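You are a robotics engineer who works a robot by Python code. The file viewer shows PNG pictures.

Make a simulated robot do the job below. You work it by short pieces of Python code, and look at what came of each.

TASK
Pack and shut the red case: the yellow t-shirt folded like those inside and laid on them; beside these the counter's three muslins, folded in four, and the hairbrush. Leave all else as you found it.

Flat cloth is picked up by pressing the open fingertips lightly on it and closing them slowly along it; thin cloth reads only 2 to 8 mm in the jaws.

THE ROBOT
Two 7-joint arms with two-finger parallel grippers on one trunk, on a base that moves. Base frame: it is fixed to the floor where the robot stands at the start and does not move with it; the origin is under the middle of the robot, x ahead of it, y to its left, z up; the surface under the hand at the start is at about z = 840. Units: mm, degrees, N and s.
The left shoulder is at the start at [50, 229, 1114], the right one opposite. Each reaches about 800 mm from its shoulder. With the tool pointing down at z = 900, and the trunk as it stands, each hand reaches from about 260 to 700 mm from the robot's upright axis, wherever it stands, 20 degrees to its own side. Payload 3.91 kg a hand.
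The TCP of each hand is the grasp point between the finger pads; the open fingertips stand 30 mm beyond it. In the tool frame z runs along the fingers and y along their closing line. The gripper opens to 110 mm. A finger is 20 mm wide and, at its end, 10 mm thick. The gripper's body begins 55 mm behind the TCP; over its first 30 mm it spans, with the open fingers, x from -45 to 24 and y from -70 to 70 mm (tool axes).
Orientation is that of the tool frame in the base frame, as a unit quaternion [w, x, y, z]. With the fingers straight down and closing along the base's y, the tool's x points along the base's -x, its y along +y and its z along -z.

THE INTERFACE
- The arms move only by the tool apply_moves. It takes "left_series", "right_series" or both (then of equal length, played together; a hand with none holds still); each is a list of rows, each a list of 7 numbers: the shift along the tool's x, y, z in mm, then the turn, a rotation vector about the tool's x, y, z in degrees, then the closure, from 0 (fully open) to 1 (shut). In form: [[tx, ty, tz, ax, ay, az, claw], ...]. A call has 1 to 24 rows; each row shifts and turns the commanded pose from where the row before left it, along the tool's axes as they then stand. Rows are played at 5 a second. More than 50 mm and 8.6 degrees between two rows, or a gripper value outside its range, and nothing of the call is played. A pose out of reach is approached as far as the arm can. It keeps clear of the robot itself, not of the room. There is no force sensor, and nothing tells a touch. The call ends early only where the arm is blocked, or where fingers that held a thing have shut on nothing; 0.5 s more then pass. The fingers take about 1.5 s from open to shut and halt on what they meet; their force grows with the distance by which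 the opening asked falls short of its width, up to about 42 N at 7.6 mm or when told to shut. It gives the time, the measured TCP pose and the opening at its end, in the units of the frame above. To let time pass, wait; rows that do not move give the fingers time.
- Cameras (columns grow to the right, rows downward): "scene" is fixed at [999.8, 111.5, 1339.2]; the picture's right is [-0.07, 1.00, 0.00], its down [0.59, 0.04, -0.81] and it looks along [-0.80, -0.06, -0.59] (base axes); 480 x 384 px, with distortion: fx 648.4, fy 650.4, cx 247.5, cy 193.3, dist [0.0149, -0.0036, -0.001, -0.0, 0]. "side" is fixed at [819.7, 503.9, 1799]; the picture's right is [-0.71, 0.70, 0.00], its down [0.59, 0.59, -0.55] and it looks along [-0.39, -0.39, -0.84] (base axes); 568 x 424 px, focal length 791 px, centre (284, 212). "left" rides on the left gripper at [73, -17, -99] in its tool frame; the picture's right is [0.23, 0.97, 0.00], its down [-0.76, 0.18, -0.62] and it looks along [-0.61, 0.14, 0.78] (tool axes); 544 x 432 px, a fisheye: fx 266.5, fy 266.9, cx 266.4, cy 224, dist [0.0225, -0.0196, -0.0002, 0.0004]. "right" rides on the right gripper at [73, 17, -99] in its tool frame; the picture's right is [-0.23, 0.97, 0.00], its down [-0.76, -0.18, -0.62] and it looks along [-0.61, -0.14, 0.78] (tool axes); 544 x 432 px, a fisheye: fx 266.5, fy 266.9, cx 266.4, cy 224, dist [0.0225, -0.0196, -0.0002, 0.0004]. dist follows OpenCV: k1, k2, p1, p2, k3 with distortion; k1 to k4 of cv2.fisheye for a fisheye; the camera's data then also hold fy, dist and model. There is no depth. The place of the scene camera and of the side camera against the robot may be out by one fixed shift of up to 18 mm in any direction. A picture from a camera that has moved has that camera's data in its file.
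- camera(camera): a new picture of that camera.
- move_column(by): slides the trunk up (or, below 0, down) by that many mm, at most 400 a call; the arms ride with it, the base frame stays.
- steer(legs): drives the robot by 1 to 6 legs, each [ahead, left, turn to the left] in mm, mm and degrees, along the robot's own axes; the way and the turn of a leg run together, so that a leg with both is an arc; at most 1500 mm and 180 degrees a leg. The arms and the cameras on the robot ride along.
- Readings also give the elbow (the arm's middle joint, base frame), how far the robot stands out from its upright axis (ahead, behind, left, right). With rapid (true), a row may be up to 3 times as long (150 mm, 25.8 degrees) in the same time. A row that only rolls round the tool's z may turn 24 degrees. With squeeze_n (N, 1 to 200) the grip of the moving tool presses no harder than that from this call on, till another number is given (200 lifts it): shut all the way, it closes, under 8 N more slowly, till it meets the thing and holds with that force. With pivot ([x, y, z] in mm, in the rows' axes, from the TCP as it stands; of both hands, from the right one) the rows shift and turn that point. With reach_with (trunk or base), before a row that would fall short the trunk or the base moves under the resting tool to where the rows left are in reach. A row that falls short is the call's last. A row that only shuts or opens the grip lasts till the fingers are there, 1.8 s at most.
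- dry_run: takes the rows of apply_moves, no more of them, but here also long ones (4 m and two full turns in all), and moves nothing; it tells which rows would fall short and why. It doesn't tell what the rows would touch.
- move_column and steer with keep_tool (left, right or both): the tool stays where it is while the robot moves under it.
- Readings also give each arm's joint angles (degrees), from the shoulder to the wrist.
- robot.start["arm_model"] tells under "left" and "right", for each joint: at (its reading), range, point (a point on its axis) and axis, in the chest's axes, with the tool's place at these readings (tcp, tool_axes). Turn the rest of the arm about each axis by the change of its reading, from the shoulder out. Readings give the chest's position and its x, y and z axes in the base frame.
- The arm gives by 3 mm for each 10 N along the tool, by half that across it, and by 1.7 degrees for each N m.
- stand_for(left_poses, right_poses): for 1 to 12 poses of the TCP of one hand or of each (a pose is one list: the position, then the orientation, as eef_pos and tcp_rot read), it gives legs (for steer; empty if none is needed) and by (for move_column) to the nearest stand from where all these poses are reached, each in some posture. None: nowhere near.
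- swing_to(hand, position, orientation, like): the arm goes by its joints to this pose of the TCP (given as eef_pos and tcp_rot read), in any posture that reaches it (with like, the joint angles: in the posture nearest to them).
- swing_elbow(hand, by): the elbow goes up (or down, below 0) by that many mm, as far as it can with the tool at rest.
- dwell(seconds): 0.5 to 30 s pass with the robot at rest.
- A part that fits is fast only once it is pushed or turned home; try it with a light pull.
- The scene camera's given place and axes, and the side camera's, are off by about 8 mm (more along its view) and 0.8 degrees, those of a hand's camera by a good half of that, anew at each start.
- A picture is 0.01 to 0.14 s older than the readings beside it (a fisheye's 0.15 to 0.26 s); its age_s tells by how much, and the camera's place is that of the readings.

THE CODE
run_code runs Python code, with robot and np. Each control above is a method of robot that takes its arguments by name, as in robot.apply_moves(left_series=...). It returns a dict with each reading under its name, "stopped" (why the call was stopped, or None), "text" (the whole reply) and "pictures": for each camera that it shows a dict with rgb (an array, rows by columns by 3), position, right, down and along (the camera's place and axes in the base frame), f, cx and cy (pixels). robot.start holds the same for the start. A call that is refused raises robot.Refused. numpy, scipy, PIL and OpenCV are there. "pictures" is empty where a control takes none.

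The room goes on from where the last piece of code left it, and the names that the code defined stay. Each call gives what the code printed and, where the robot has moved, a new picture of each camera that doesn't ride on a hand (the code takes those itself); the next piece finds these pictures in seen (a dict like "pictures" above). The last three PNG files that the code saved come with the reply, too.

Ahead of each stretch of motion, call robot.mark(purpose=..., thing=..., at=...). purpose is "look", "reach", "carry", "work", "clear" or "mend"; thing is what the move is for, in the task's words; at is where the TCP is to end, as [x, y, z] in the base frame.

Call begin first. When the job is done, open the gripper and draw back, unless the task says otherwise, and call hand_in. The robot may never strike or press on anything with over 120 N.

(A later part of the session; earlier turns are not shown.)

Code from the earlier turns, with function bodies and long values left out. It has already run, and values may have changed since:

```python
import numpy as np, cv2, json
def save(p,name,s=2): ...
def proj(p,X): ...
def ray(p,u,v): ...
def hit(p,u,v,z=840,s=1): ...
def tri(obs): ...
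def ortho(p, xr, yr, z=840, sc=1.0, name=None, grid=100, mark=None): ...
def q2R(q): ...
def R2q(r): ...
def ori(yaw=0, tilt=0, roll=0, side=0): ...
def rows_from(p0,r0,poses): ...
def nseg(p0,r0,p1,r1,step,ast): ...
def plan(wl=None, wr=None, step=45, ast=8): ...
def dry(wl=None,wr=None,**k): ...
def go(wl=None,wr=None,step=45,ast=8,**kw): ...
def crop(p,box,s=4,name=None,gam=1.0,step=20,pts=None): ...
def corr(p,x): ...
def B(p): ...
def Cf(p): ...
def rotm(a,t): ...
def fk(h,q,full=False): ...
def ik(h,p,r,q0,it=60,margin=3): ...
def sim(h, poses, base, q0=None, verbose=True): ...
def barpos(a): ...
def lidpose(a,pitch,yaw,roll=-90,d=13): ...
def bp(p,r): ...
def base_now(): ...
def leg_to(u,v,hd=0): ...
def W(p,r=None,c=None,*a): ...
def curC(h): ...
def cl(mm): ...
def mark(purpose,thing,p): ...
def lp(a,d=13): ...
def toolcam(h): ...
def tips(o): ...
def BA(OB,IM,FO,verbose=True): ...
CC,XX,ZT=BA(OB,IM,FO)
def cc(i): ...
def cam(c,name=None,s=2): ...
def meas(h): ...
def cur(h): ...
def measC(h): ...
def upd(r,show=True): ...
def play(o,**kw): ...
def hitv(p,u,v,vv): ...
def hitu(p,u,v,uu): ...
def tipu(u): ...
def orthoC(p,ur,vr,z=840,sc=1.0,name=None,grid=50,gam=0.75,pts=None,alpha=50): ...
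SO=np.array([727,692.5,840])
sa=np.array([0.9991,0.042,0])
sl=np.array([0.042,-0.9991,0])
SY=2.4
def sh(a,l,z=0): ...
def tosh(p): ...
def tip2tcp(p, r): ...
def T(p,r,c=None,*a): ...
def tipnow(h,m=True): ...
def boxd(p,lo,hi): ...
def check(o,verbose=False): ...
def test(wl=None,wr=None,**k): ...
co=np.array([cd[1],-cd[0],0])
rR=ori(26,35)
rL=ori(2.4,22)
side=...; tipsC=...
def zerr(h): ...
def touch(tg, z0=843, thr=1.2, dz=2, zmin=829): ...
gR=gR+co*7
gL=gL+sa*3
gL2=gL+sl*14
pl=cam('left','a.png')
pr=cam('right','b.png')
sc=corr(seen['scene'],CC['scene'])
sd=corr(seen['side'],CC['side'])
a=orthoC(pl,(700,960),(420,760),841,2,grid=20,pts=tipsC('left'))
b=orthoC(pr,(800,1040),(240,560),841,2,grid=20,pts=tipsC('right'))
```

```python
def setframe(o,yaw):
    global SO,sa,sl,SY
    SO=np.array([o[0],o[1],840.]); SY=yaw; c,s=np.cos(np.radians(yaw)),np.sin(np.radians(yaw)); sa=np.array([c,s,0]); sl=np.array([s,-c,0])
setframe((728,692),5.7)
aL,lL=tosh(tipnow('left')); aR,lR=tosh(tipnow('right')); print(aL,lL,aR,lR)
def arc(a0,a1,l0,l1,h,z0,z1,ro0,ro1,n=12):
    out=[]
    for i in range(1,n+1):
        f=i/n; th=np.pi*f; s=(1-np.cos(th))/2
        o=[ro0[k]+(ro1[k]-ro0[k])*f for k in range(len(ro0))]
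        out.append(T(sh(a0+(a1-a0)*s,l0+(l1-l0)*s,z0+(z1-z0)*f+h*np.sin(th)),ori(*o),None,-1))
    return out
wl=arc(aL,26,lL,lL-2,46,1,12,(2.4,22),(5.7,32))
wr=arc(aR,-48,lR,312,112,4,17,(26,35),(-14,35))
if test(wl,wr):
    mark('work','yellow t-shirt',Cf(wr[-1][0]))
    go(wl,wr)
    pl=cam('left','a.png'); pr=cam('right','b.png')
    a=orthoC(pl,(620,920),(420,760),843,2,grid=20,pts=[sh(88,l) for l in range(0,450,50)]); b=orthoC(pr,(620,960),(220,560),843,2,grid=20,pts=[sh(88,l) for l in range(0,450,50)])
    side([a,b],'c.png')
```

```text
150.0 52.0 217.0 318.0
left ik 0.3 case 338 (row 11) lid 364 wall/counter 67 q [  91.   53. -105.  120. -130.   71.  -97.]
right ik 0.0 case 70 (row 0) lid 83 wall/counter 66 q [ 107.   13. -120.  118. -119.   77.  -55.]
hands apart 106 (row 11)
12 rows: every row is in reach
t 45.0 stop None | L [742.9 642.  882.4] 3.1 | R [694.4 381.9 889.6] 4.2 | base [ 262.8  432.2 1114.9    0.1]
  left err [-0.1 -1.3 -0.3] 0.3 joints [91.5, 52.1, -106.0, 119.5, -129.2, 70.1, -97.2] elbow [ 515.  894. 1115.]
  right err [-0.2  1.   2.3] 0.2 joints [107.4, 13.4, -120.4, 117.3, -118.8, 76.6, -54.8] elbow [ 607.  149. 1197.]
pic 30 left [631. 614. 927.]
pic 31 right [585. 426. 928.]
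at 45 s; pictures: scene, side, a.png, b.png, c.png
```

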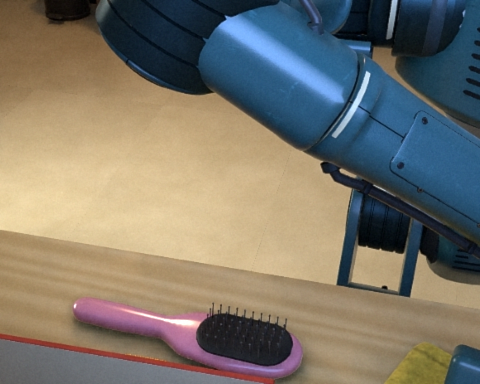

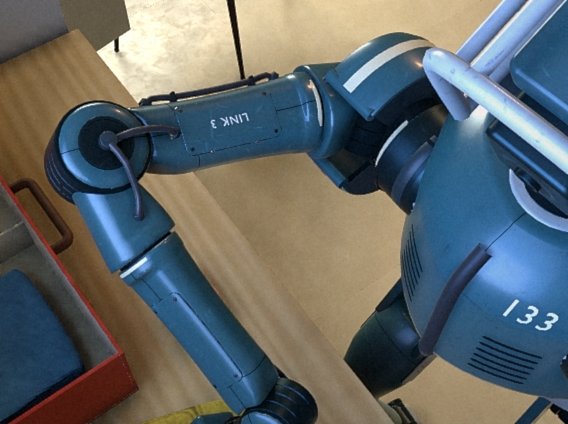

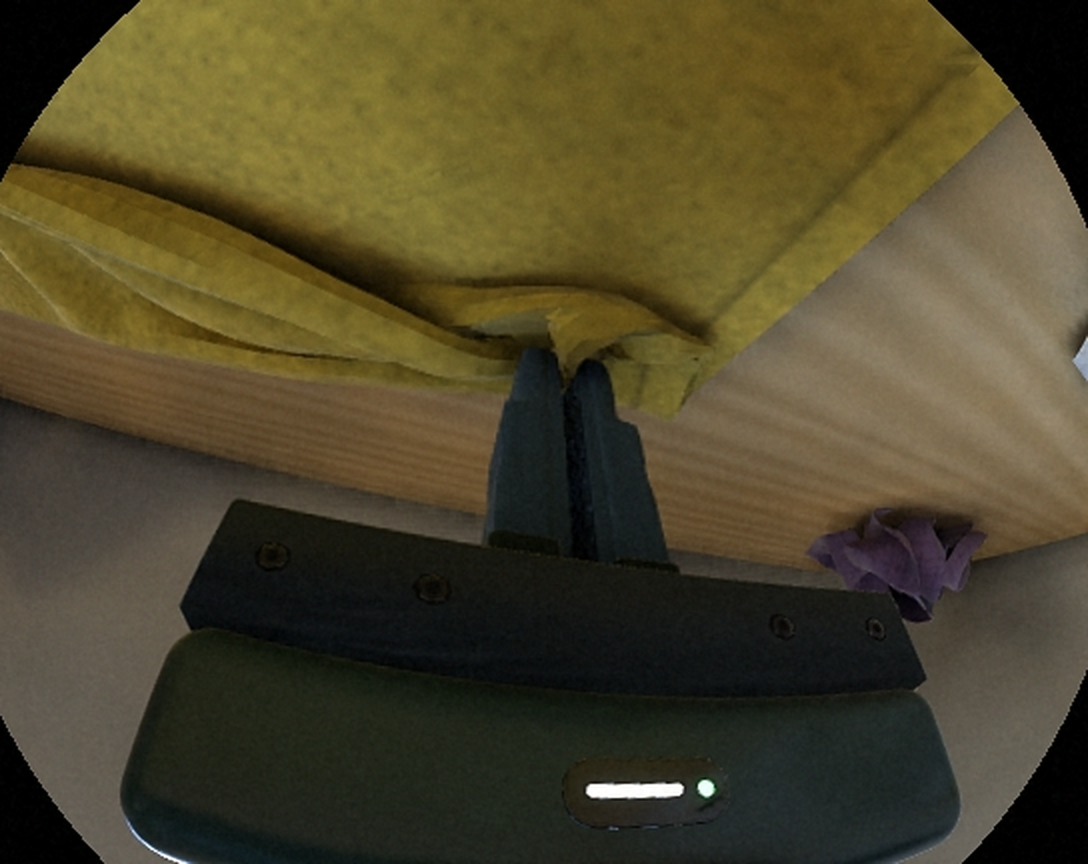

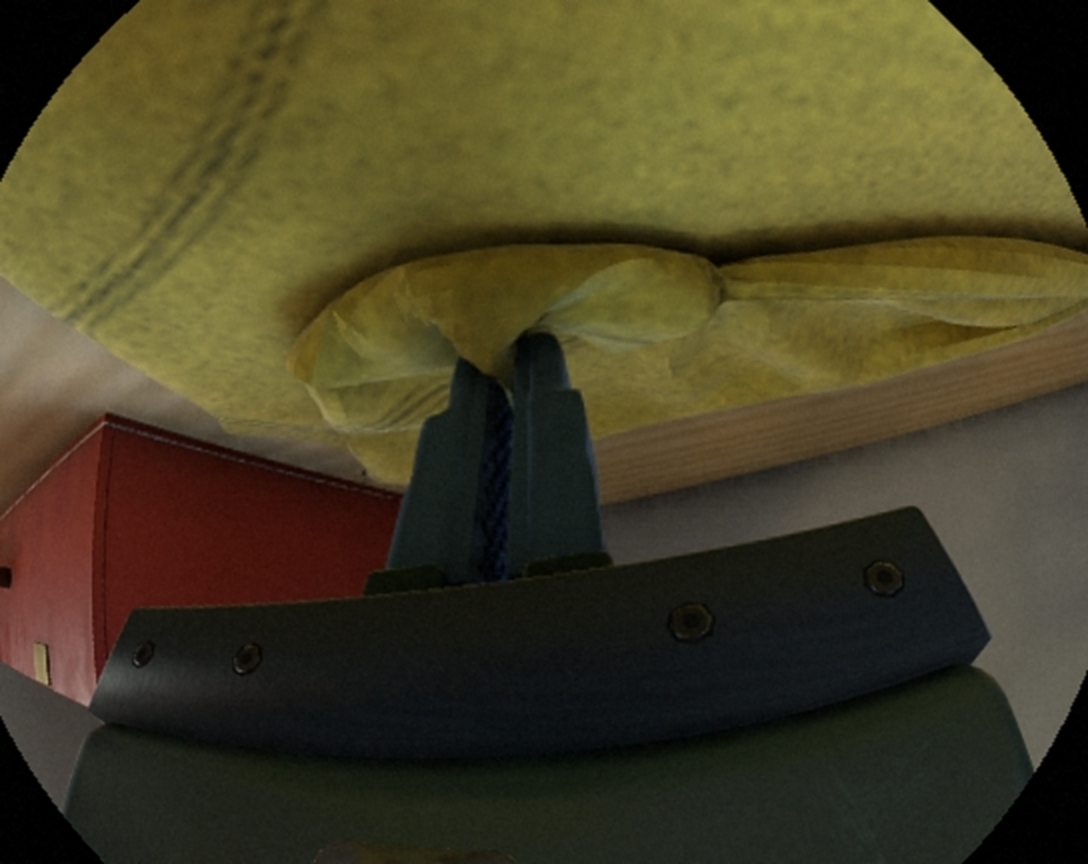

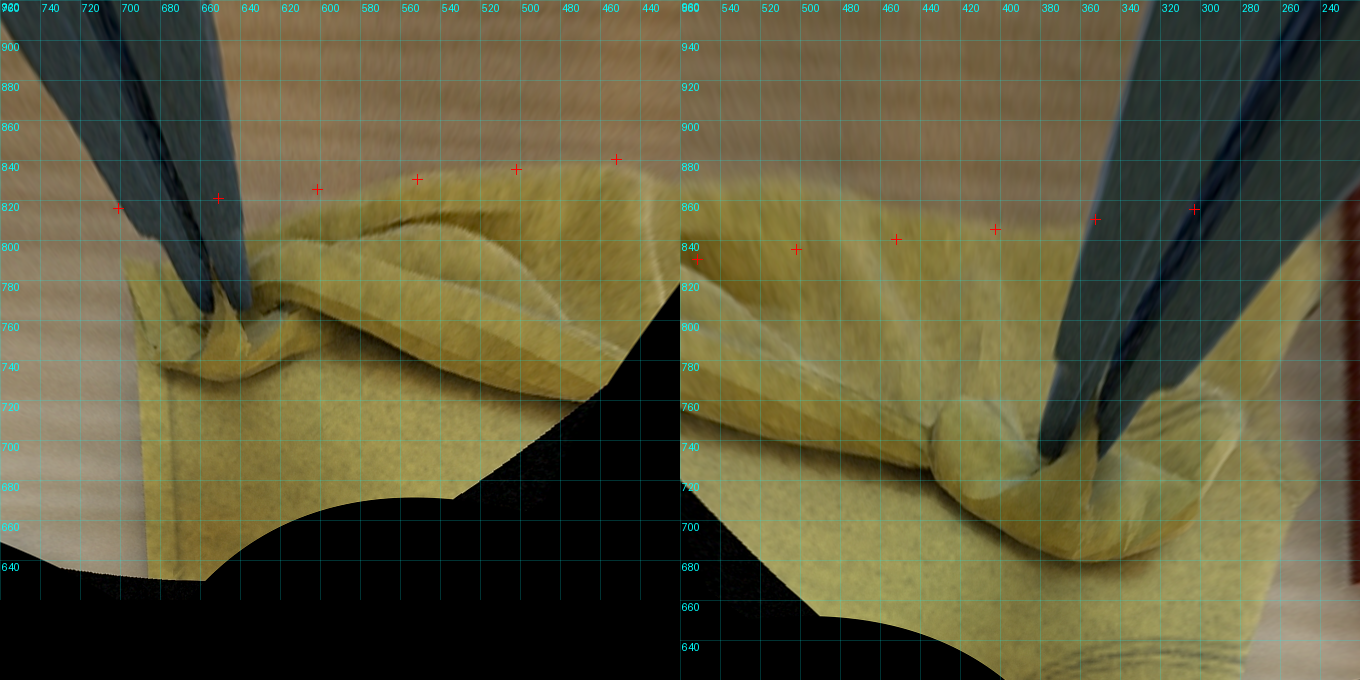

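```python
wl=[T(sh(44,48,50),ori(5.7,62),None,14)]
wr=[T(sh(-5,312,95),ori(-10,72),None,20)]
if test(wl,wr):
    mark('mend','yellow t-shirt',Cf(wr[-1][0]))
    go(wl,wr)
    pl=cam('left','a.png'); pr=cam('right','b.png')
```

```text
left ik 13.0 case 331 (row 4) lid 403 wall/counter 41 q [ 117.   37. -144.  129. -161.   72.  -53.]
right ik 0.0 case 88 (row 0) lid 292 wall/counter 56 q [ 113.    2. -130.  121. -144.   97.  -38.]
hands apart 91 (row 4)
5 rows: left hand would fall short: row 5 (row 5: joint 5 at its end (1 is at the shoulder); short by 5.0 mm and 5.0 degrees; another posture of the arm reaches the last pose; with reach_with the robot looks for a place from which the rows are in reach)
at 45 s; pictures: scene, side
```

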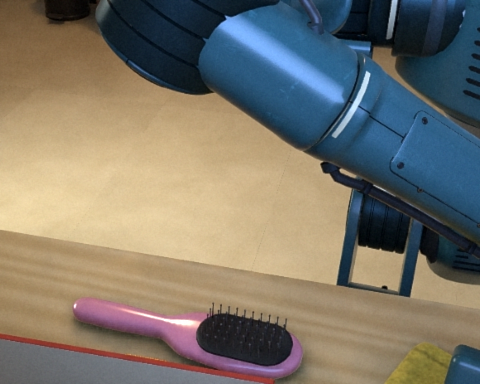

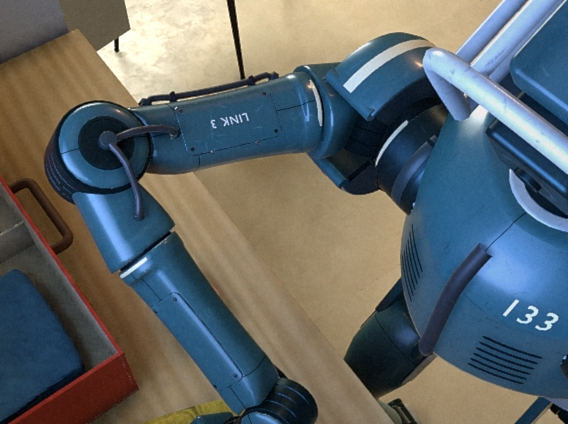

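```python
wl=[T(sh(44,48,48),ori(5.7,54),None,14)]
wr=[T(sh(-5,312,95),ori(-10,72),None,20)]
if test(wl,wr):
    mark('mend','yellow t-shirt',Cf(wr[-1][0]))
    go(wl,wr)
    pl=cam('left','a.png'); pr=cam('right','b.png')
```

```text
left ik 0.0 case 338 (row 0) lid 402 wall/counter 52 q [  89.   55. -108.  128. -159.   74.  -84.]
right ik 0.0 case 88 (row 0) lid 292 wall/counter 56 q [ 113.    2. -130.  121. -144.   97.  -38.]
hands apart 98 (row 4)
5 rows: every row is in reach
t 46.6 stop None | L [752.1 645.1 913. ] 3.1 | R [725.6 387.3 955.3] 4.2 | base [ 262.8  432.2 1114.8    0.1]
  left err [-0.3 -1.1 -0.7] 0.1 joints [88.1, 54.9, -107.4, 127.8, -158.9, 73.8, -83.9] elbow [ 502.  904. 1102.]
  right err [-0.3  1.3  1.5] 0.2 joints [112.7, 1.9, -129.9, 121.0, -143.7, 97.2, -38.5] elbow [ 603.  209. 1223.]
pic 32 left [632. 616. 912.]
pic 33 right [614. 424. 917.]
at 47 s; pictures: scene, side, a.png, b.png
```

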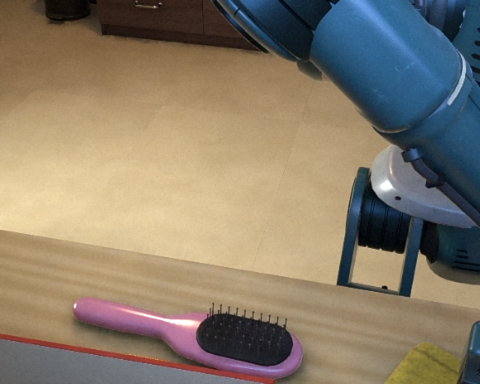

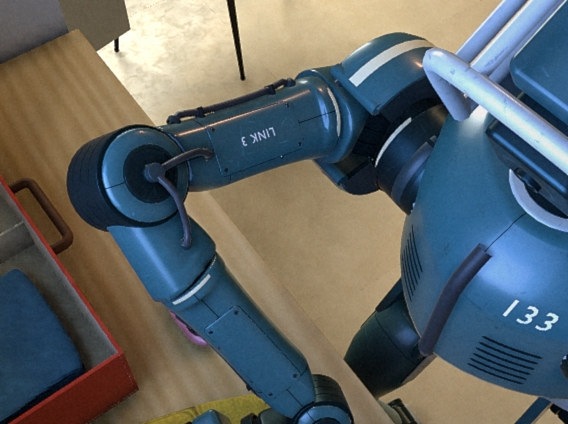

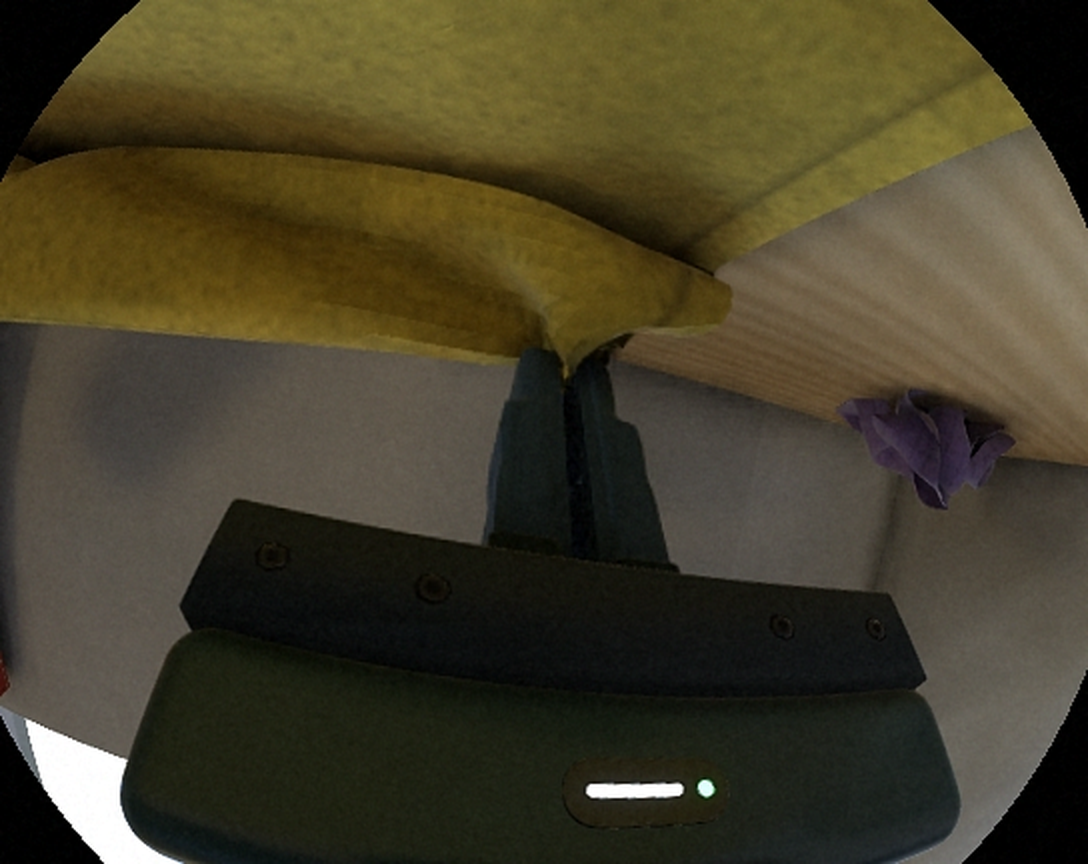

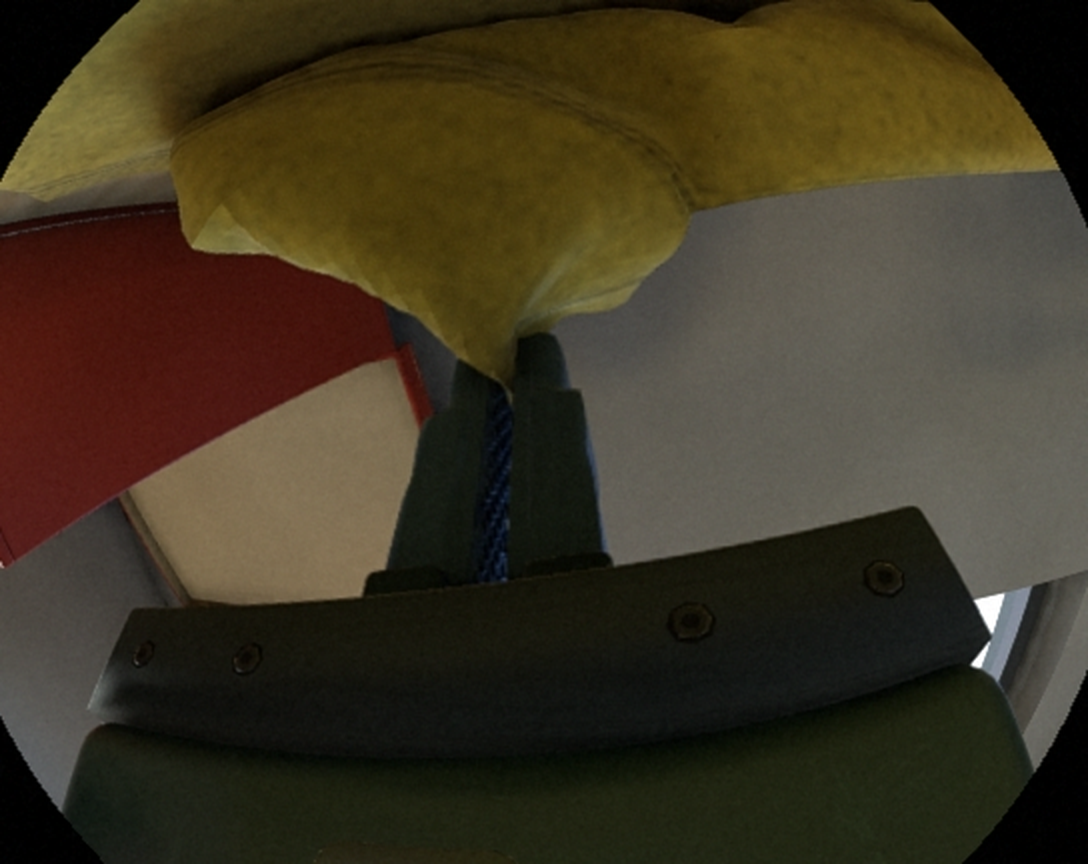

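```python
for i,uvs in [(32,[(120,147),(300,155),(450,175),(560,207),(715,272),(1020,132),(60,155)]),(33,[(175,138),(300,65),(450,30),(620,10),(745,22),(40,200),(165,178)])]:
    for uv in uvs: X=Cf(hit(cc(i),uv[0]/2,uv[1]/2,846)); print(i,uv,X.round(),tosh(X))
print('armpit',[ (u,hitu(cc(33),346,105,u).round()) for u in (740,760,780)])
print('shoulder',[ (u,hitu(cc(33),87,75,u).round()) for u in (740,760,780)])
X,e=tri([(cc(33),346,105),(cc(32),0,160)]); print(Cf(X),e)
```

```text
32 (120, 147) [776. 494. 846.] [ 28. 201.]
32 (300, 155) [771. 561. 846.] [ 30. 135.]
32 (450, 175) [767. 605. 846.] [30. 91.]
32 (560, 207) [769. 637. 846.] [36. 59.]
32 (715, 272) [780. 695. 846.] [52.  2.]
32 (1020, 132) [662. 686. 846.] [-66.  -1.]
32 (60, 155) [782. 461. 846.] [ 31. 235.]
33 (175, 138) [747. 289. 846.] [-21. 402.]
33 (300, 65) [750. 341. 846.] [-13. 351.]
33 (450, 30) [769. 381. 846.] [ 10. 314.]
33 (620, 10) [787. 428. 846.] [ 33. 269.]
33 (745, 22) [812. 470. 846.] [ 62. 229.]
33 (40, 200) [716. 244. 846.] [-57. 444.]
33 (165, 178) [768. 256. 846.] [ -3. 438.]
armpit [(740, array([740., 432., 915.])), (760, array([760., 433., 914.])), (780, array([780., 434., 913.]))]
shoulder [(740, array([740., 296., 854.])), (760, array([760., 274., 842.])), (780, array([780., 251., 831.]))]
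[801.62351898 435.57188135 908.7       ] [3.3, 3.3]
at 47 s; pictures: none, as the robot has not moved
```

```python
wl=[T(sh(72,47,60),ori(5.7,54),None,14),T(sh(92,47,58),ori(5.7,54),None,-2),T(sh(68,46,50),ori(5.7,54),None,-2),T(sh(48,46,34),ori(5.7,54),None,-3)]
wr=[T(sh(50,314,128),ori(0,72),None,25),T(sh(92,314,134),ori(5,72),None,-2),T(sh(25,314,122),ori(-3,72),None,-2),T(sh(-22,314,72),ori(-10,72),None,-3)]
if test(wl,wr):
    mark('mend','yellow t-shirt',Cf(wr[-1][0]))
    go(wl,wr)
    pl=cam('left','a.png'); pr=cam('right','b.png')
```

```text
left ik 0.2 case 340 (row 0) lid 392 wall/counter 38 q [  87.   55. -109.  127. -161.   73.  -83.]
right ik 0.0 case 89 (row 4) lid 190 wall/counter 33 q [ 109.    0. -132.  123. -146.  101.  -35.]
hands apart 104 (row 0)
10 rows: every row is in reach
t 49.9 stop None | L [755.8 648.2 898.5] 3.1 | R [709.2 383.  932.4] 4.2 | base [ 262.8  432.2 1114.5    0.1]
  left err [-0.4 -0.4 -1.2] 0.2 joints [87.2, 54.5, -109.1, 126.1, -160.9, 72.1, -82.6] elbow [ 504.  904. 1098.]
  right err [-0.   0.7  1.6] 0.2 joints [109.4, 0.1, -131.9, 122.4, -145.3, 100.6, -34.9] elbow [ 608.  218. 1205.]
pic 34 left [636. 619. 898.]
pic 35 right [597. 420. 893.]
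at 50 s; pictures: scene, side, a.png, b.png
```

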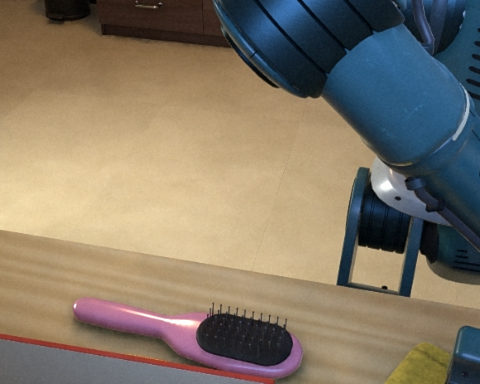

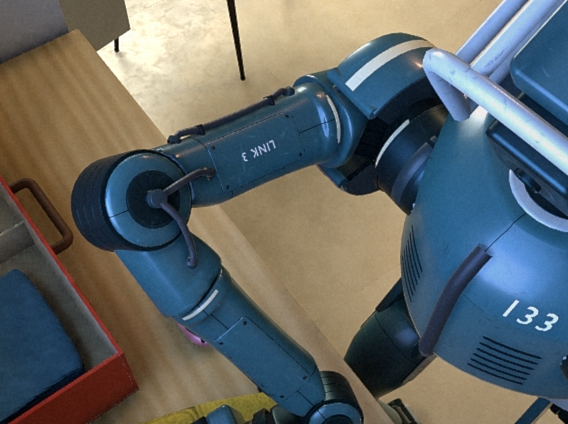

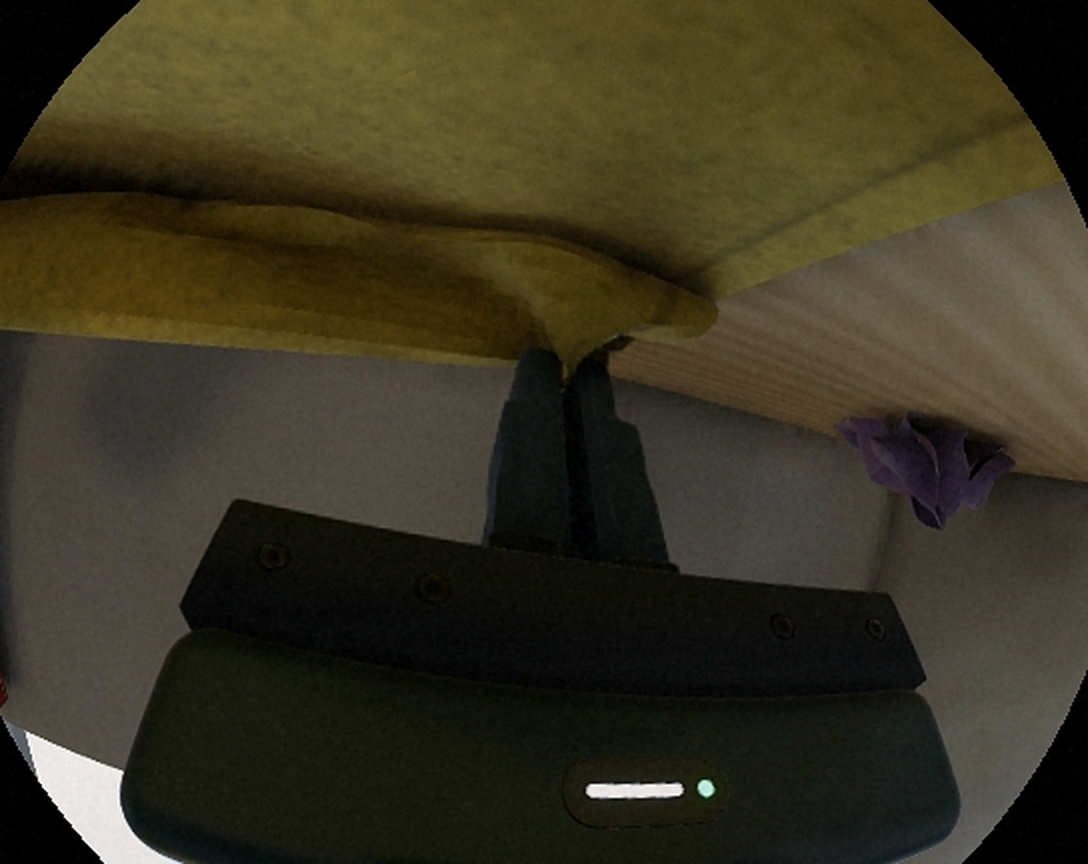

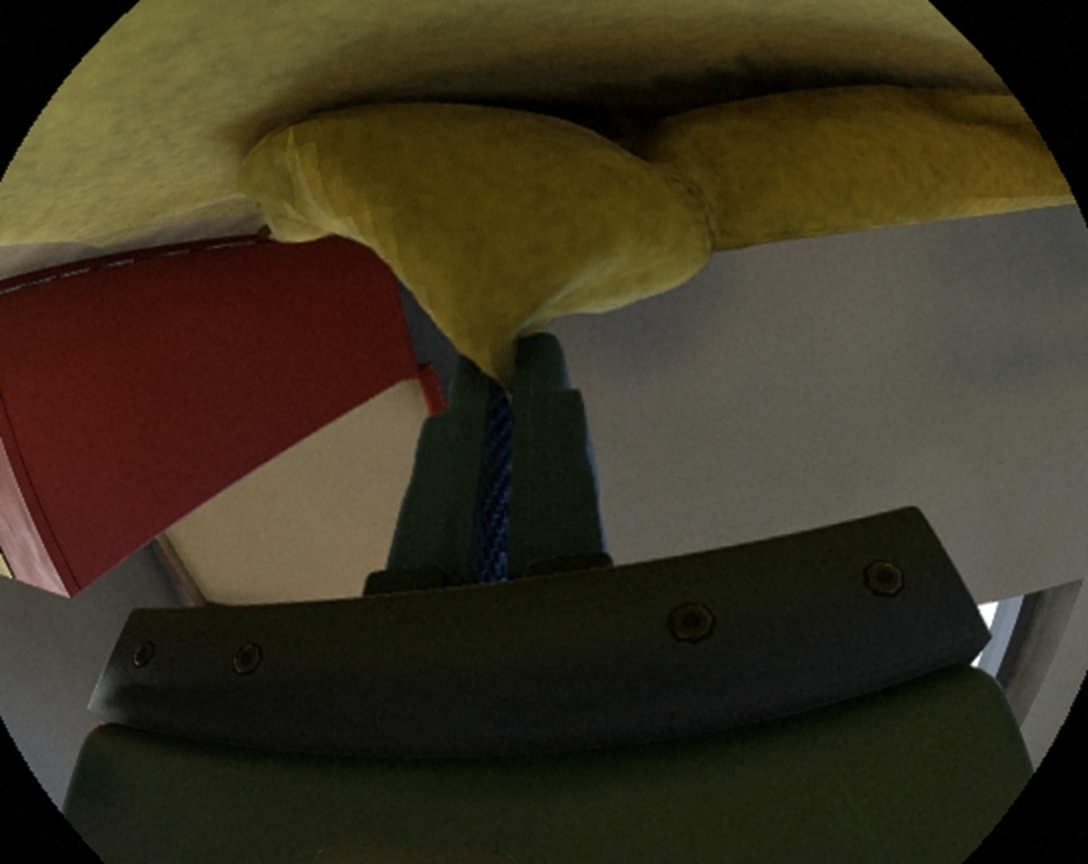

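```python
for i,uvs in [(34,[(120,193),(300,207),(400,226),(520,232),(715,300),(1050,187)]),(35,[(245,160),(380,103),(520,112),(650,130),(850,88),(105,247),(250,218)])]:
    for uv in uvs: X=Cf(hit(cc(i),uv[0]/2,uv[1]/2,848)); print(i,uv,X.round(),tosh(X))
print('armpit',[ (u,hitu(cc(35),355.5,126,u).round()) for u in (740,760,780)])
X,e=tri([(cc(35),355.5,126),(cc(34),0,165)]); print(Cf(X),e)
crop(cc(34),(100,60,400,240),4,'a.png',0.5); crop(cc(35),(100,20,400,220),4,'b.png',0.5)
```

```text
34 (120, 193) [778. 505. 848.] [ 31. 191.]
34 (300, 207) [774. 569. 848.] [ 33. 127.]
34 (400, 226) [775. 598. 848.] [37. 99.]
34 (520, 232) [758. 628. 848.] [24. 67.]
34 (715, 300) [765. 689. 848.] [36.  7.]
34 (1050, 187) [659. 683. 848.] [-69.   2.]
35 (245, 160) [722. 322. 848.] [-43. 368.]
35 (380, 103) [727. 363. 848.] [-34. 328.]
35 (520, 112) [774. 386. 848.] [ 15. 309.]
35 (650, 130) [845. 425. 848.] [ 90. 278.]
35 (850, 88) [803. 501. 848.] [ 56. 198.]
35 (105, 247) [717. 252. 848.] [-55. 437.]
35 (250, 218) [779. 269. 848.] [  8. 426.]
armpit [(740, array([740., 431., 902.])), (760, array([760., 433., 902.])), (780, array([780., 435., 903.]))]
[807.12788093 437.30450927 899.3       ] [4.3, 4.3]
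at 50 s; pictures: a.png, b.png
```

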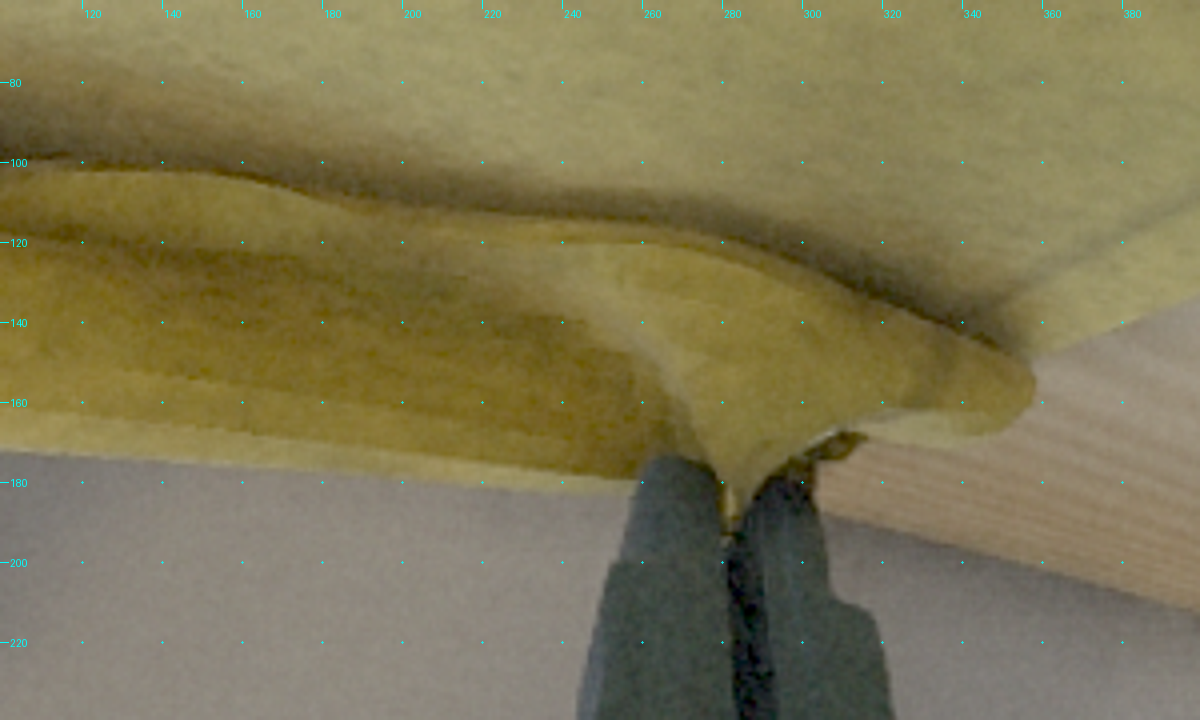

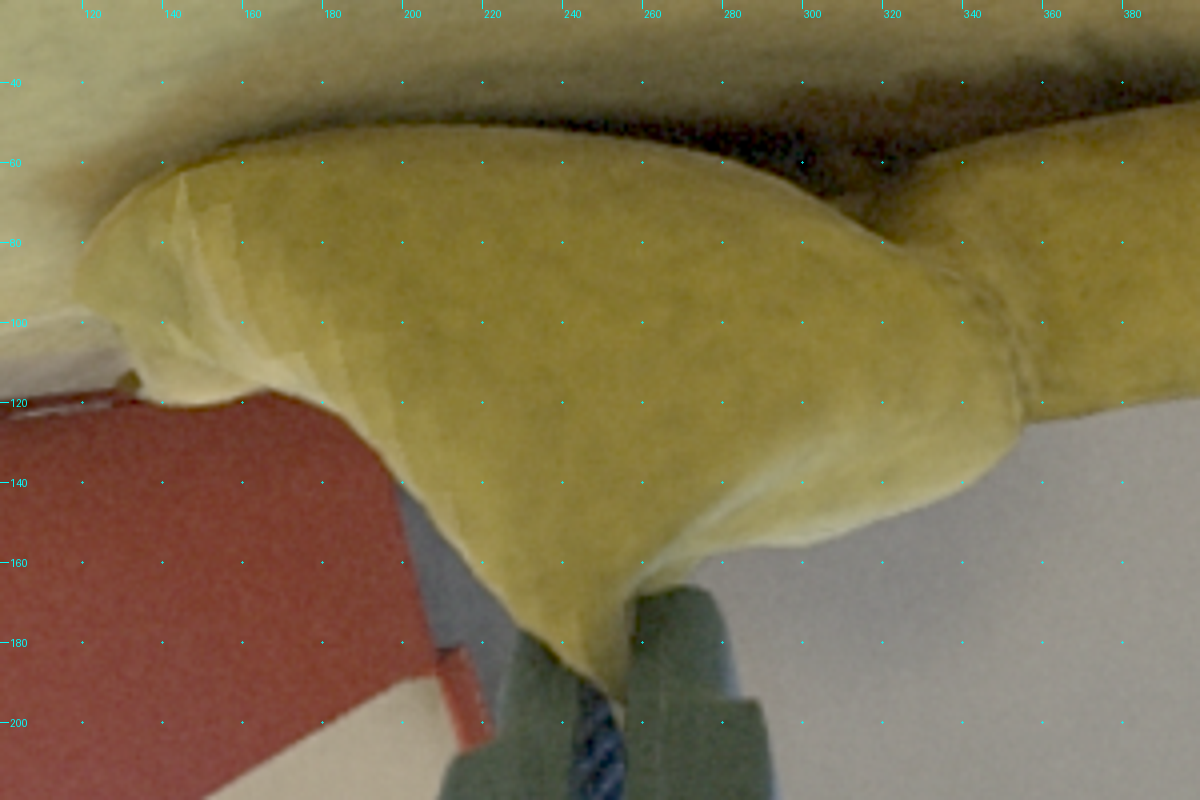

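```python
wl=[T(sh(88,47,66),ori(5.7,52),None,-4),T(sh(20,46,11),ori(5.7,48),None,-9)]
wr=[T(sh(88,316,140),ori(3,65),None,-4),T(sh(-50,316,15),ori(-10,52),None,-9)]
if test(wl,wr):
    mark('mend','yellow t-shirt',Cf(wr[-1][0]))
    go(wl,wr)
    pl=cam('left','a.png'); pr=cam('right','b.png')
```

```text
left ik 0.1 case 339 (row 12) lid 392 wall/counter 29 q [  86.   55. -110.  129. -157.   73.  -83.]
right ik 0.0 case 82 (row 12) lid 188 wall/counter 24 q [ 108.    5. -130.  124. -136.   85.  -38.]
hands apart 111 (row 0)
13 rows: every row is in reach
t 53.0 stop None | L [730.3 645.4 878. ] 3.1 | R [685.5 377.5 883.5] 4.2 | base [ 262.8  432.2 1116.2    0.1]
  left err [ 0.  -0.6 -0.5] 0.2 joints [86.5, 54.9, -110.5, 128.2, -156.8, 72.5, -82.6] elbow [ 502.  904. 1098.]
  right err [-0.8  0.8  2.2] 0.1 joints [108.3, 5.2, -130.1, 123.5, -136.1, 85.3, -38.5] elbow [ 610.  191. 1201.]
pic 36 left [611. 616. 890.]
pic 37 right [567. 416. 887.]
at 53 s; pictures: scene, side, a.png, b.png
```

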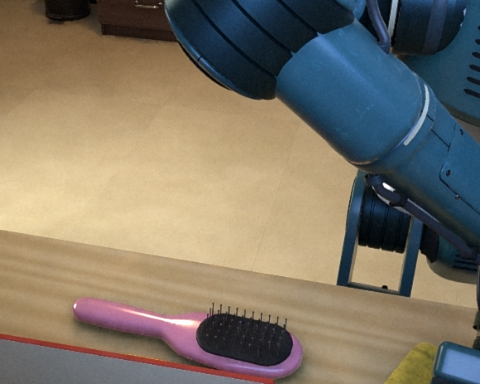

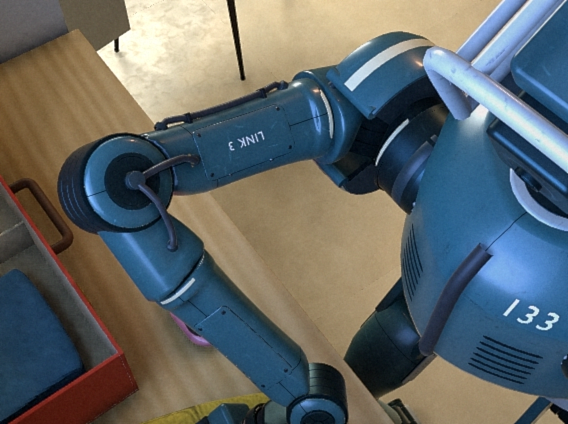

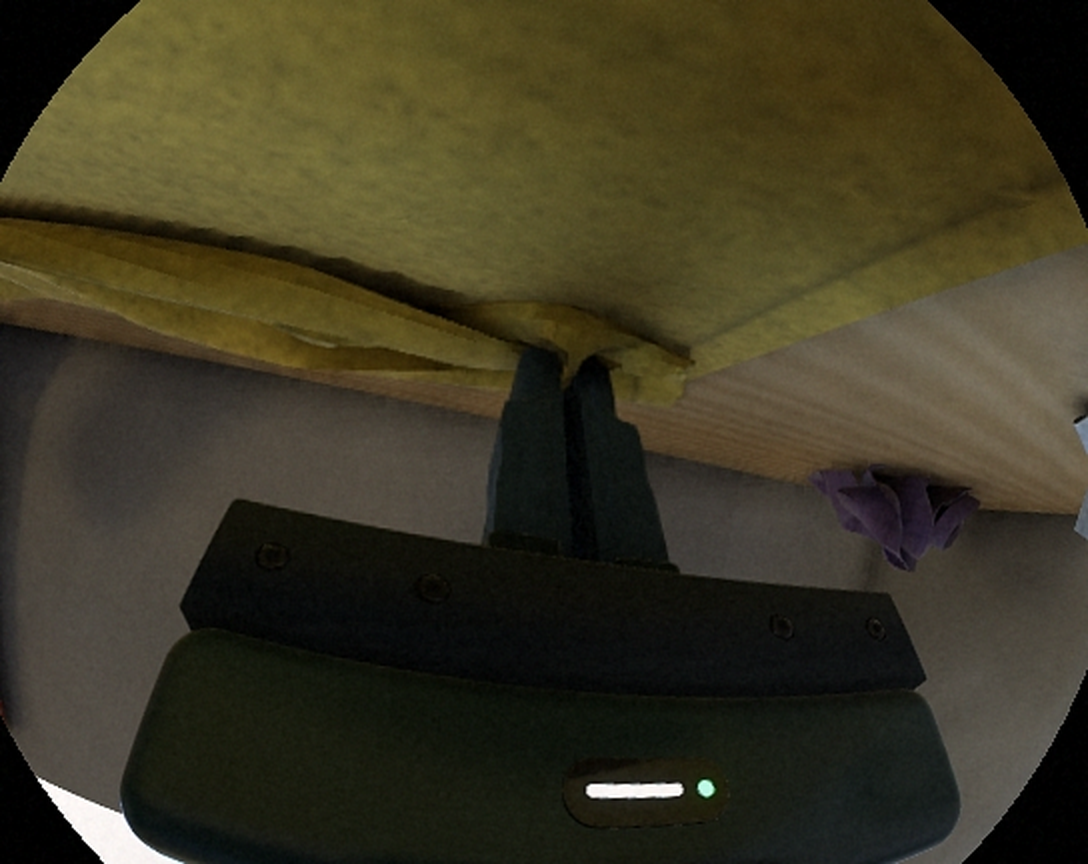

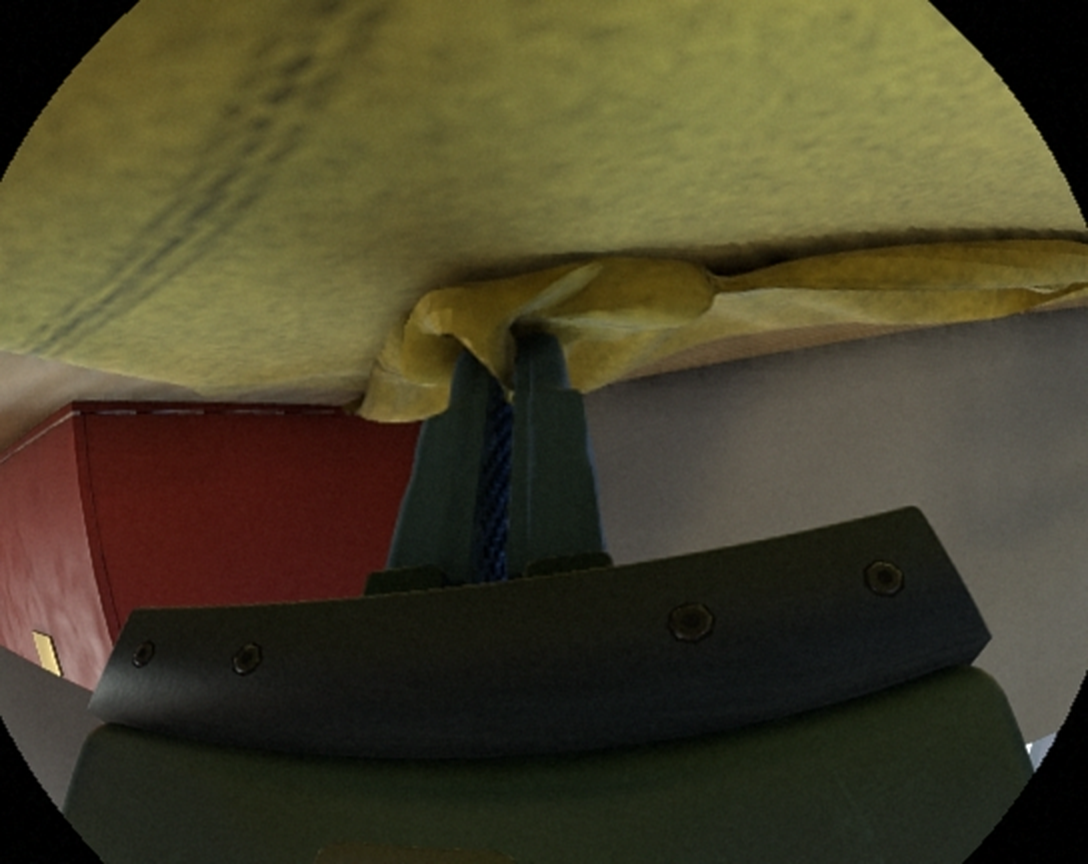

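```python
wl=[T(sh(20,46,12),ori(5.7,48),cl(26),-3),T(sh(0,46,45),ori(5.7,42),cl(36),-2),T([660,640,1010],ori(5,12),cl(70))]
wr=[T(sh(-50,316,16),ori(-10,52),cl(26),-3),T(sh(-70,316,50),ori(-10,45),cl(36),-2),T([655,380,1010],ori(-5,12),cl(70))]
if test(wl,wr):
    mark('clear','yellow t-shirt',Cf(wr[-1][0]))
    go(wl,wr)
    pl=cam('left','a.png'); pr=cam('right','b.png')
    a=orthoC(pl,(520,920),(380,760),845,2,grid=50,pts=[sh(85,l) for l in range(0,450,50)]); b=orthoC(pr,(520,920),(220,600),845,2,grid=50,pts=[sh(85,l) for l in range(0,450,50)])
    side([a,b],'c.png')
```

```text
left ik 0.0 case 339 (row 3) lid 418 wall/counter 30 q [ 113.   56.  -93.  124.  -82.   93. -107.]
right ik 0.1 case 82 (row 3) lid 296 wall/counter 24 q [ 124.   25. -104.  114.  -73.   79.  -90.]
hands apart 111 (row 8)
10 rows: every row is in reach
t 56.2 stop None | L [ 653.5  638.2 1040.6] 69.9 | R [ 648.9  381.3 1043.6] 70.1 | base [ 262.8  432.2 1114.8    0.1]
  left err [-0.2 -1.2 -0.8] 0.2 joints [111.8, 55.3, -91.9, 123.2, -82.2, 93.0, -107.6] elbow [ 488.  905. 1186.]
  right err [0.1 0.8 2.2] 0.3 joints [123.6, 24.8, -103.3, 113.7, -73.4, 79.8, -90.2] elbow [ 556.   91. 1271.]
pic 38 left [ 564.  613. 1122.]
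pic 39 right [ 559.  406. 1125.]
at 56 s; pictures: scene, side, a.png, b.png, c.png
```

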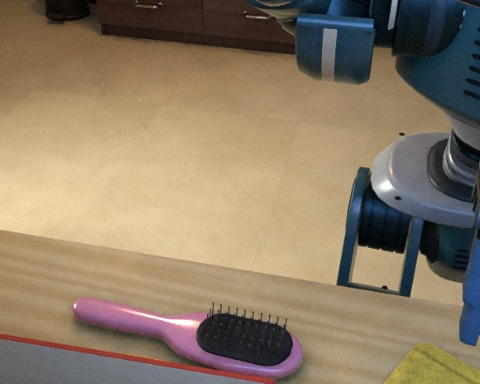

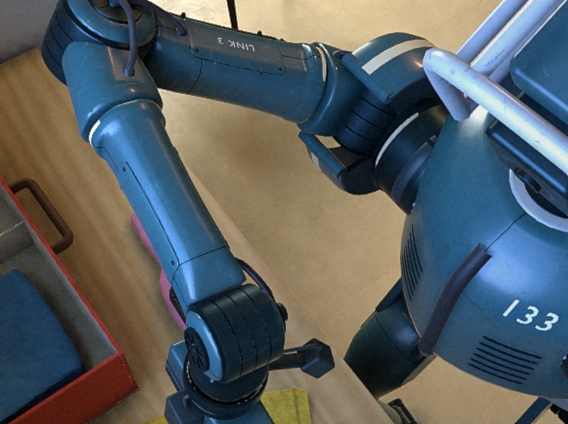

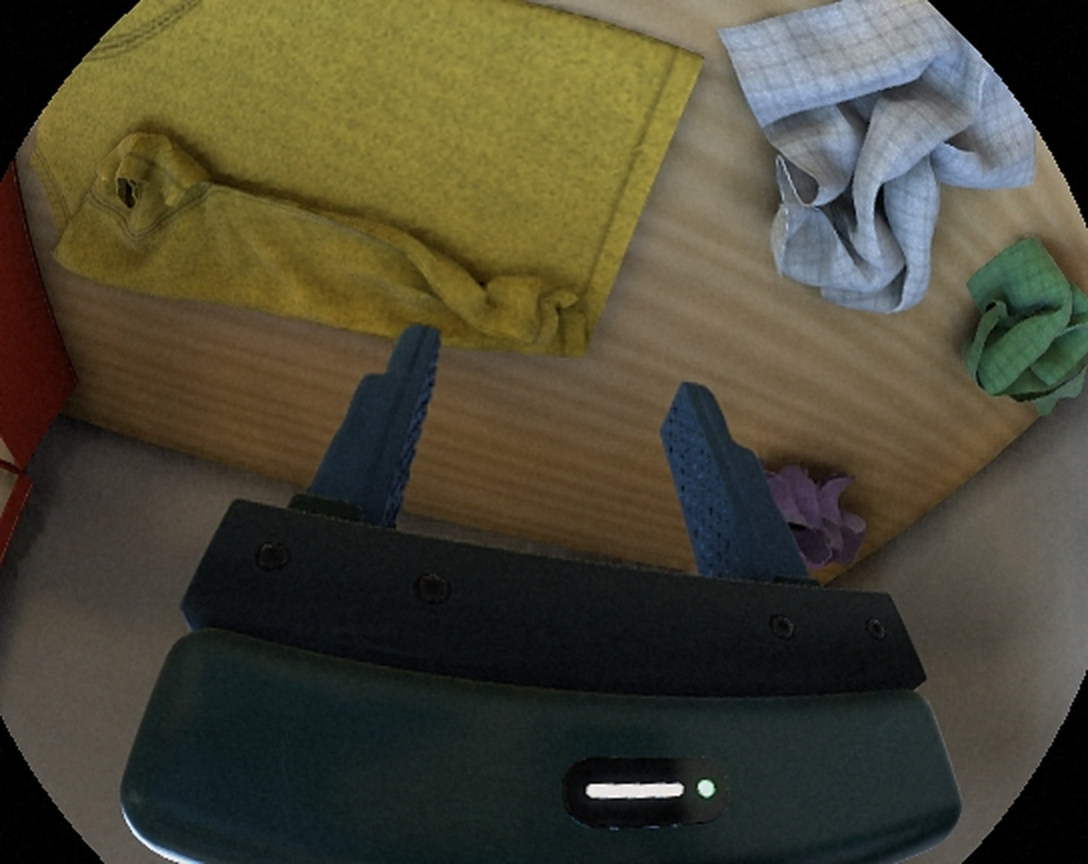

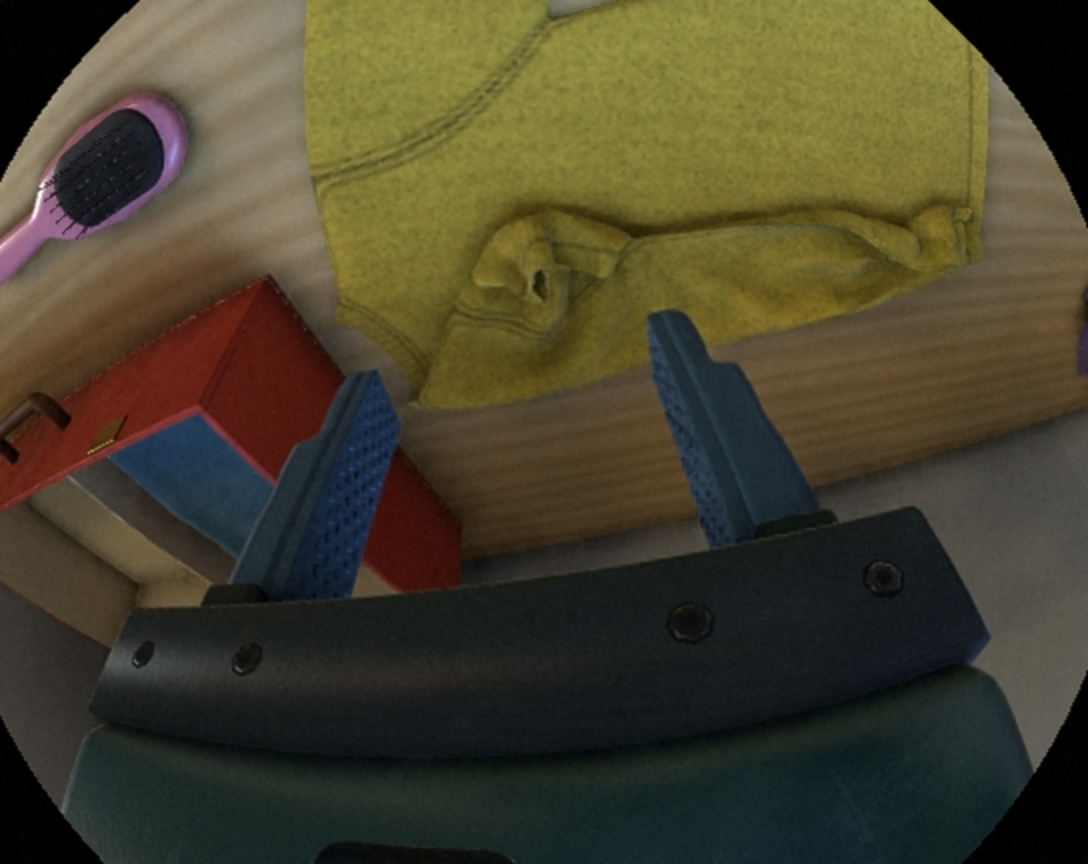

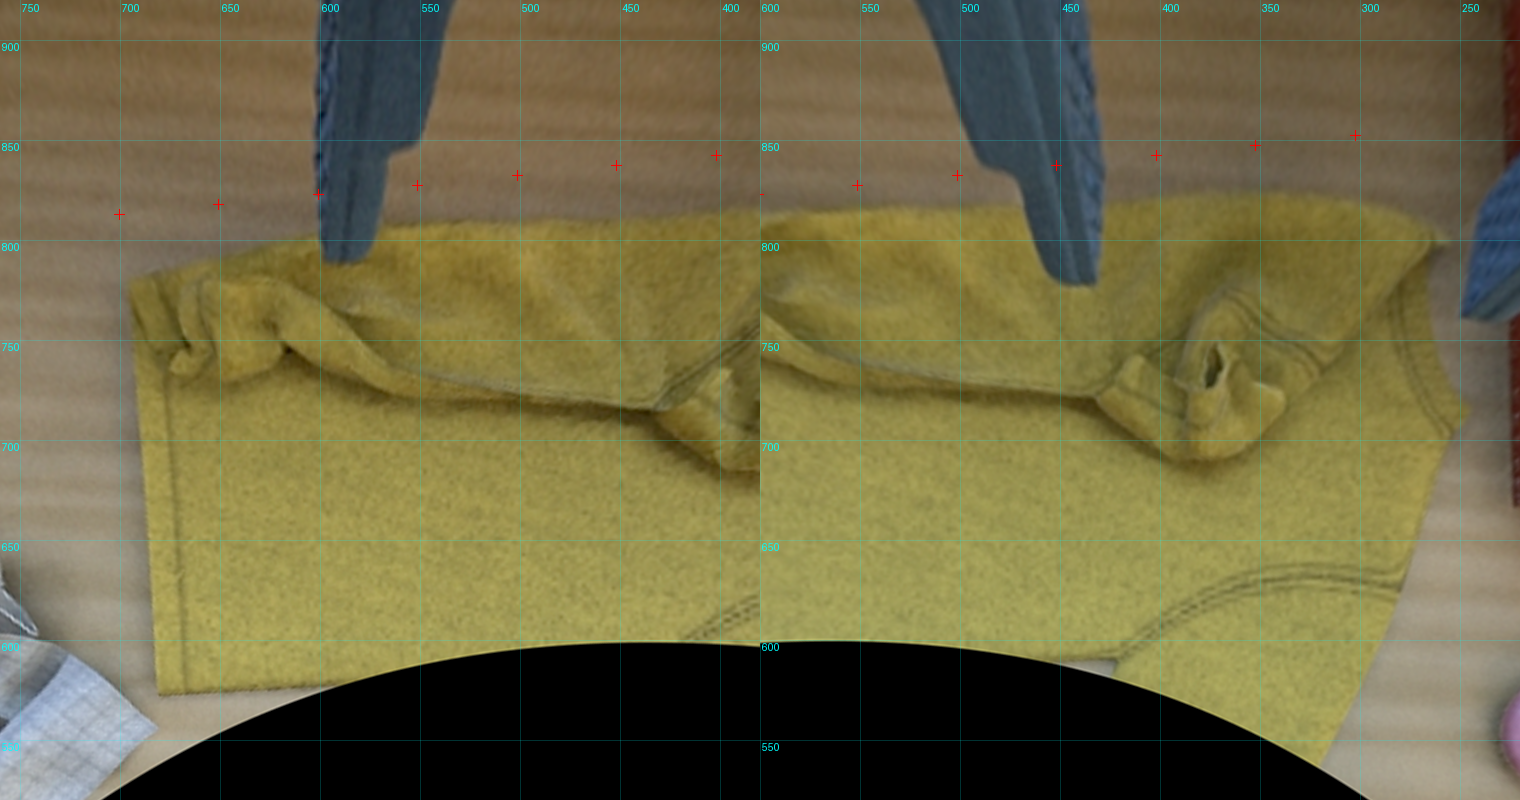

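```python
a=crop(cc(38),(200,115,310,190),7,None,0.6,10); b=crop(cc(39),(410,85,510,160),7,None,0.6,10); side([a,b],'a.png')
a=crop(cc(38),(30,50,130,135),7,None,0.6,10); b=crop(cc(39),(215,92,325,177),7,None,0.6,10); side([a,b],'b.png')
```

```text
at 56 s; pictures: a.png, b.png
```

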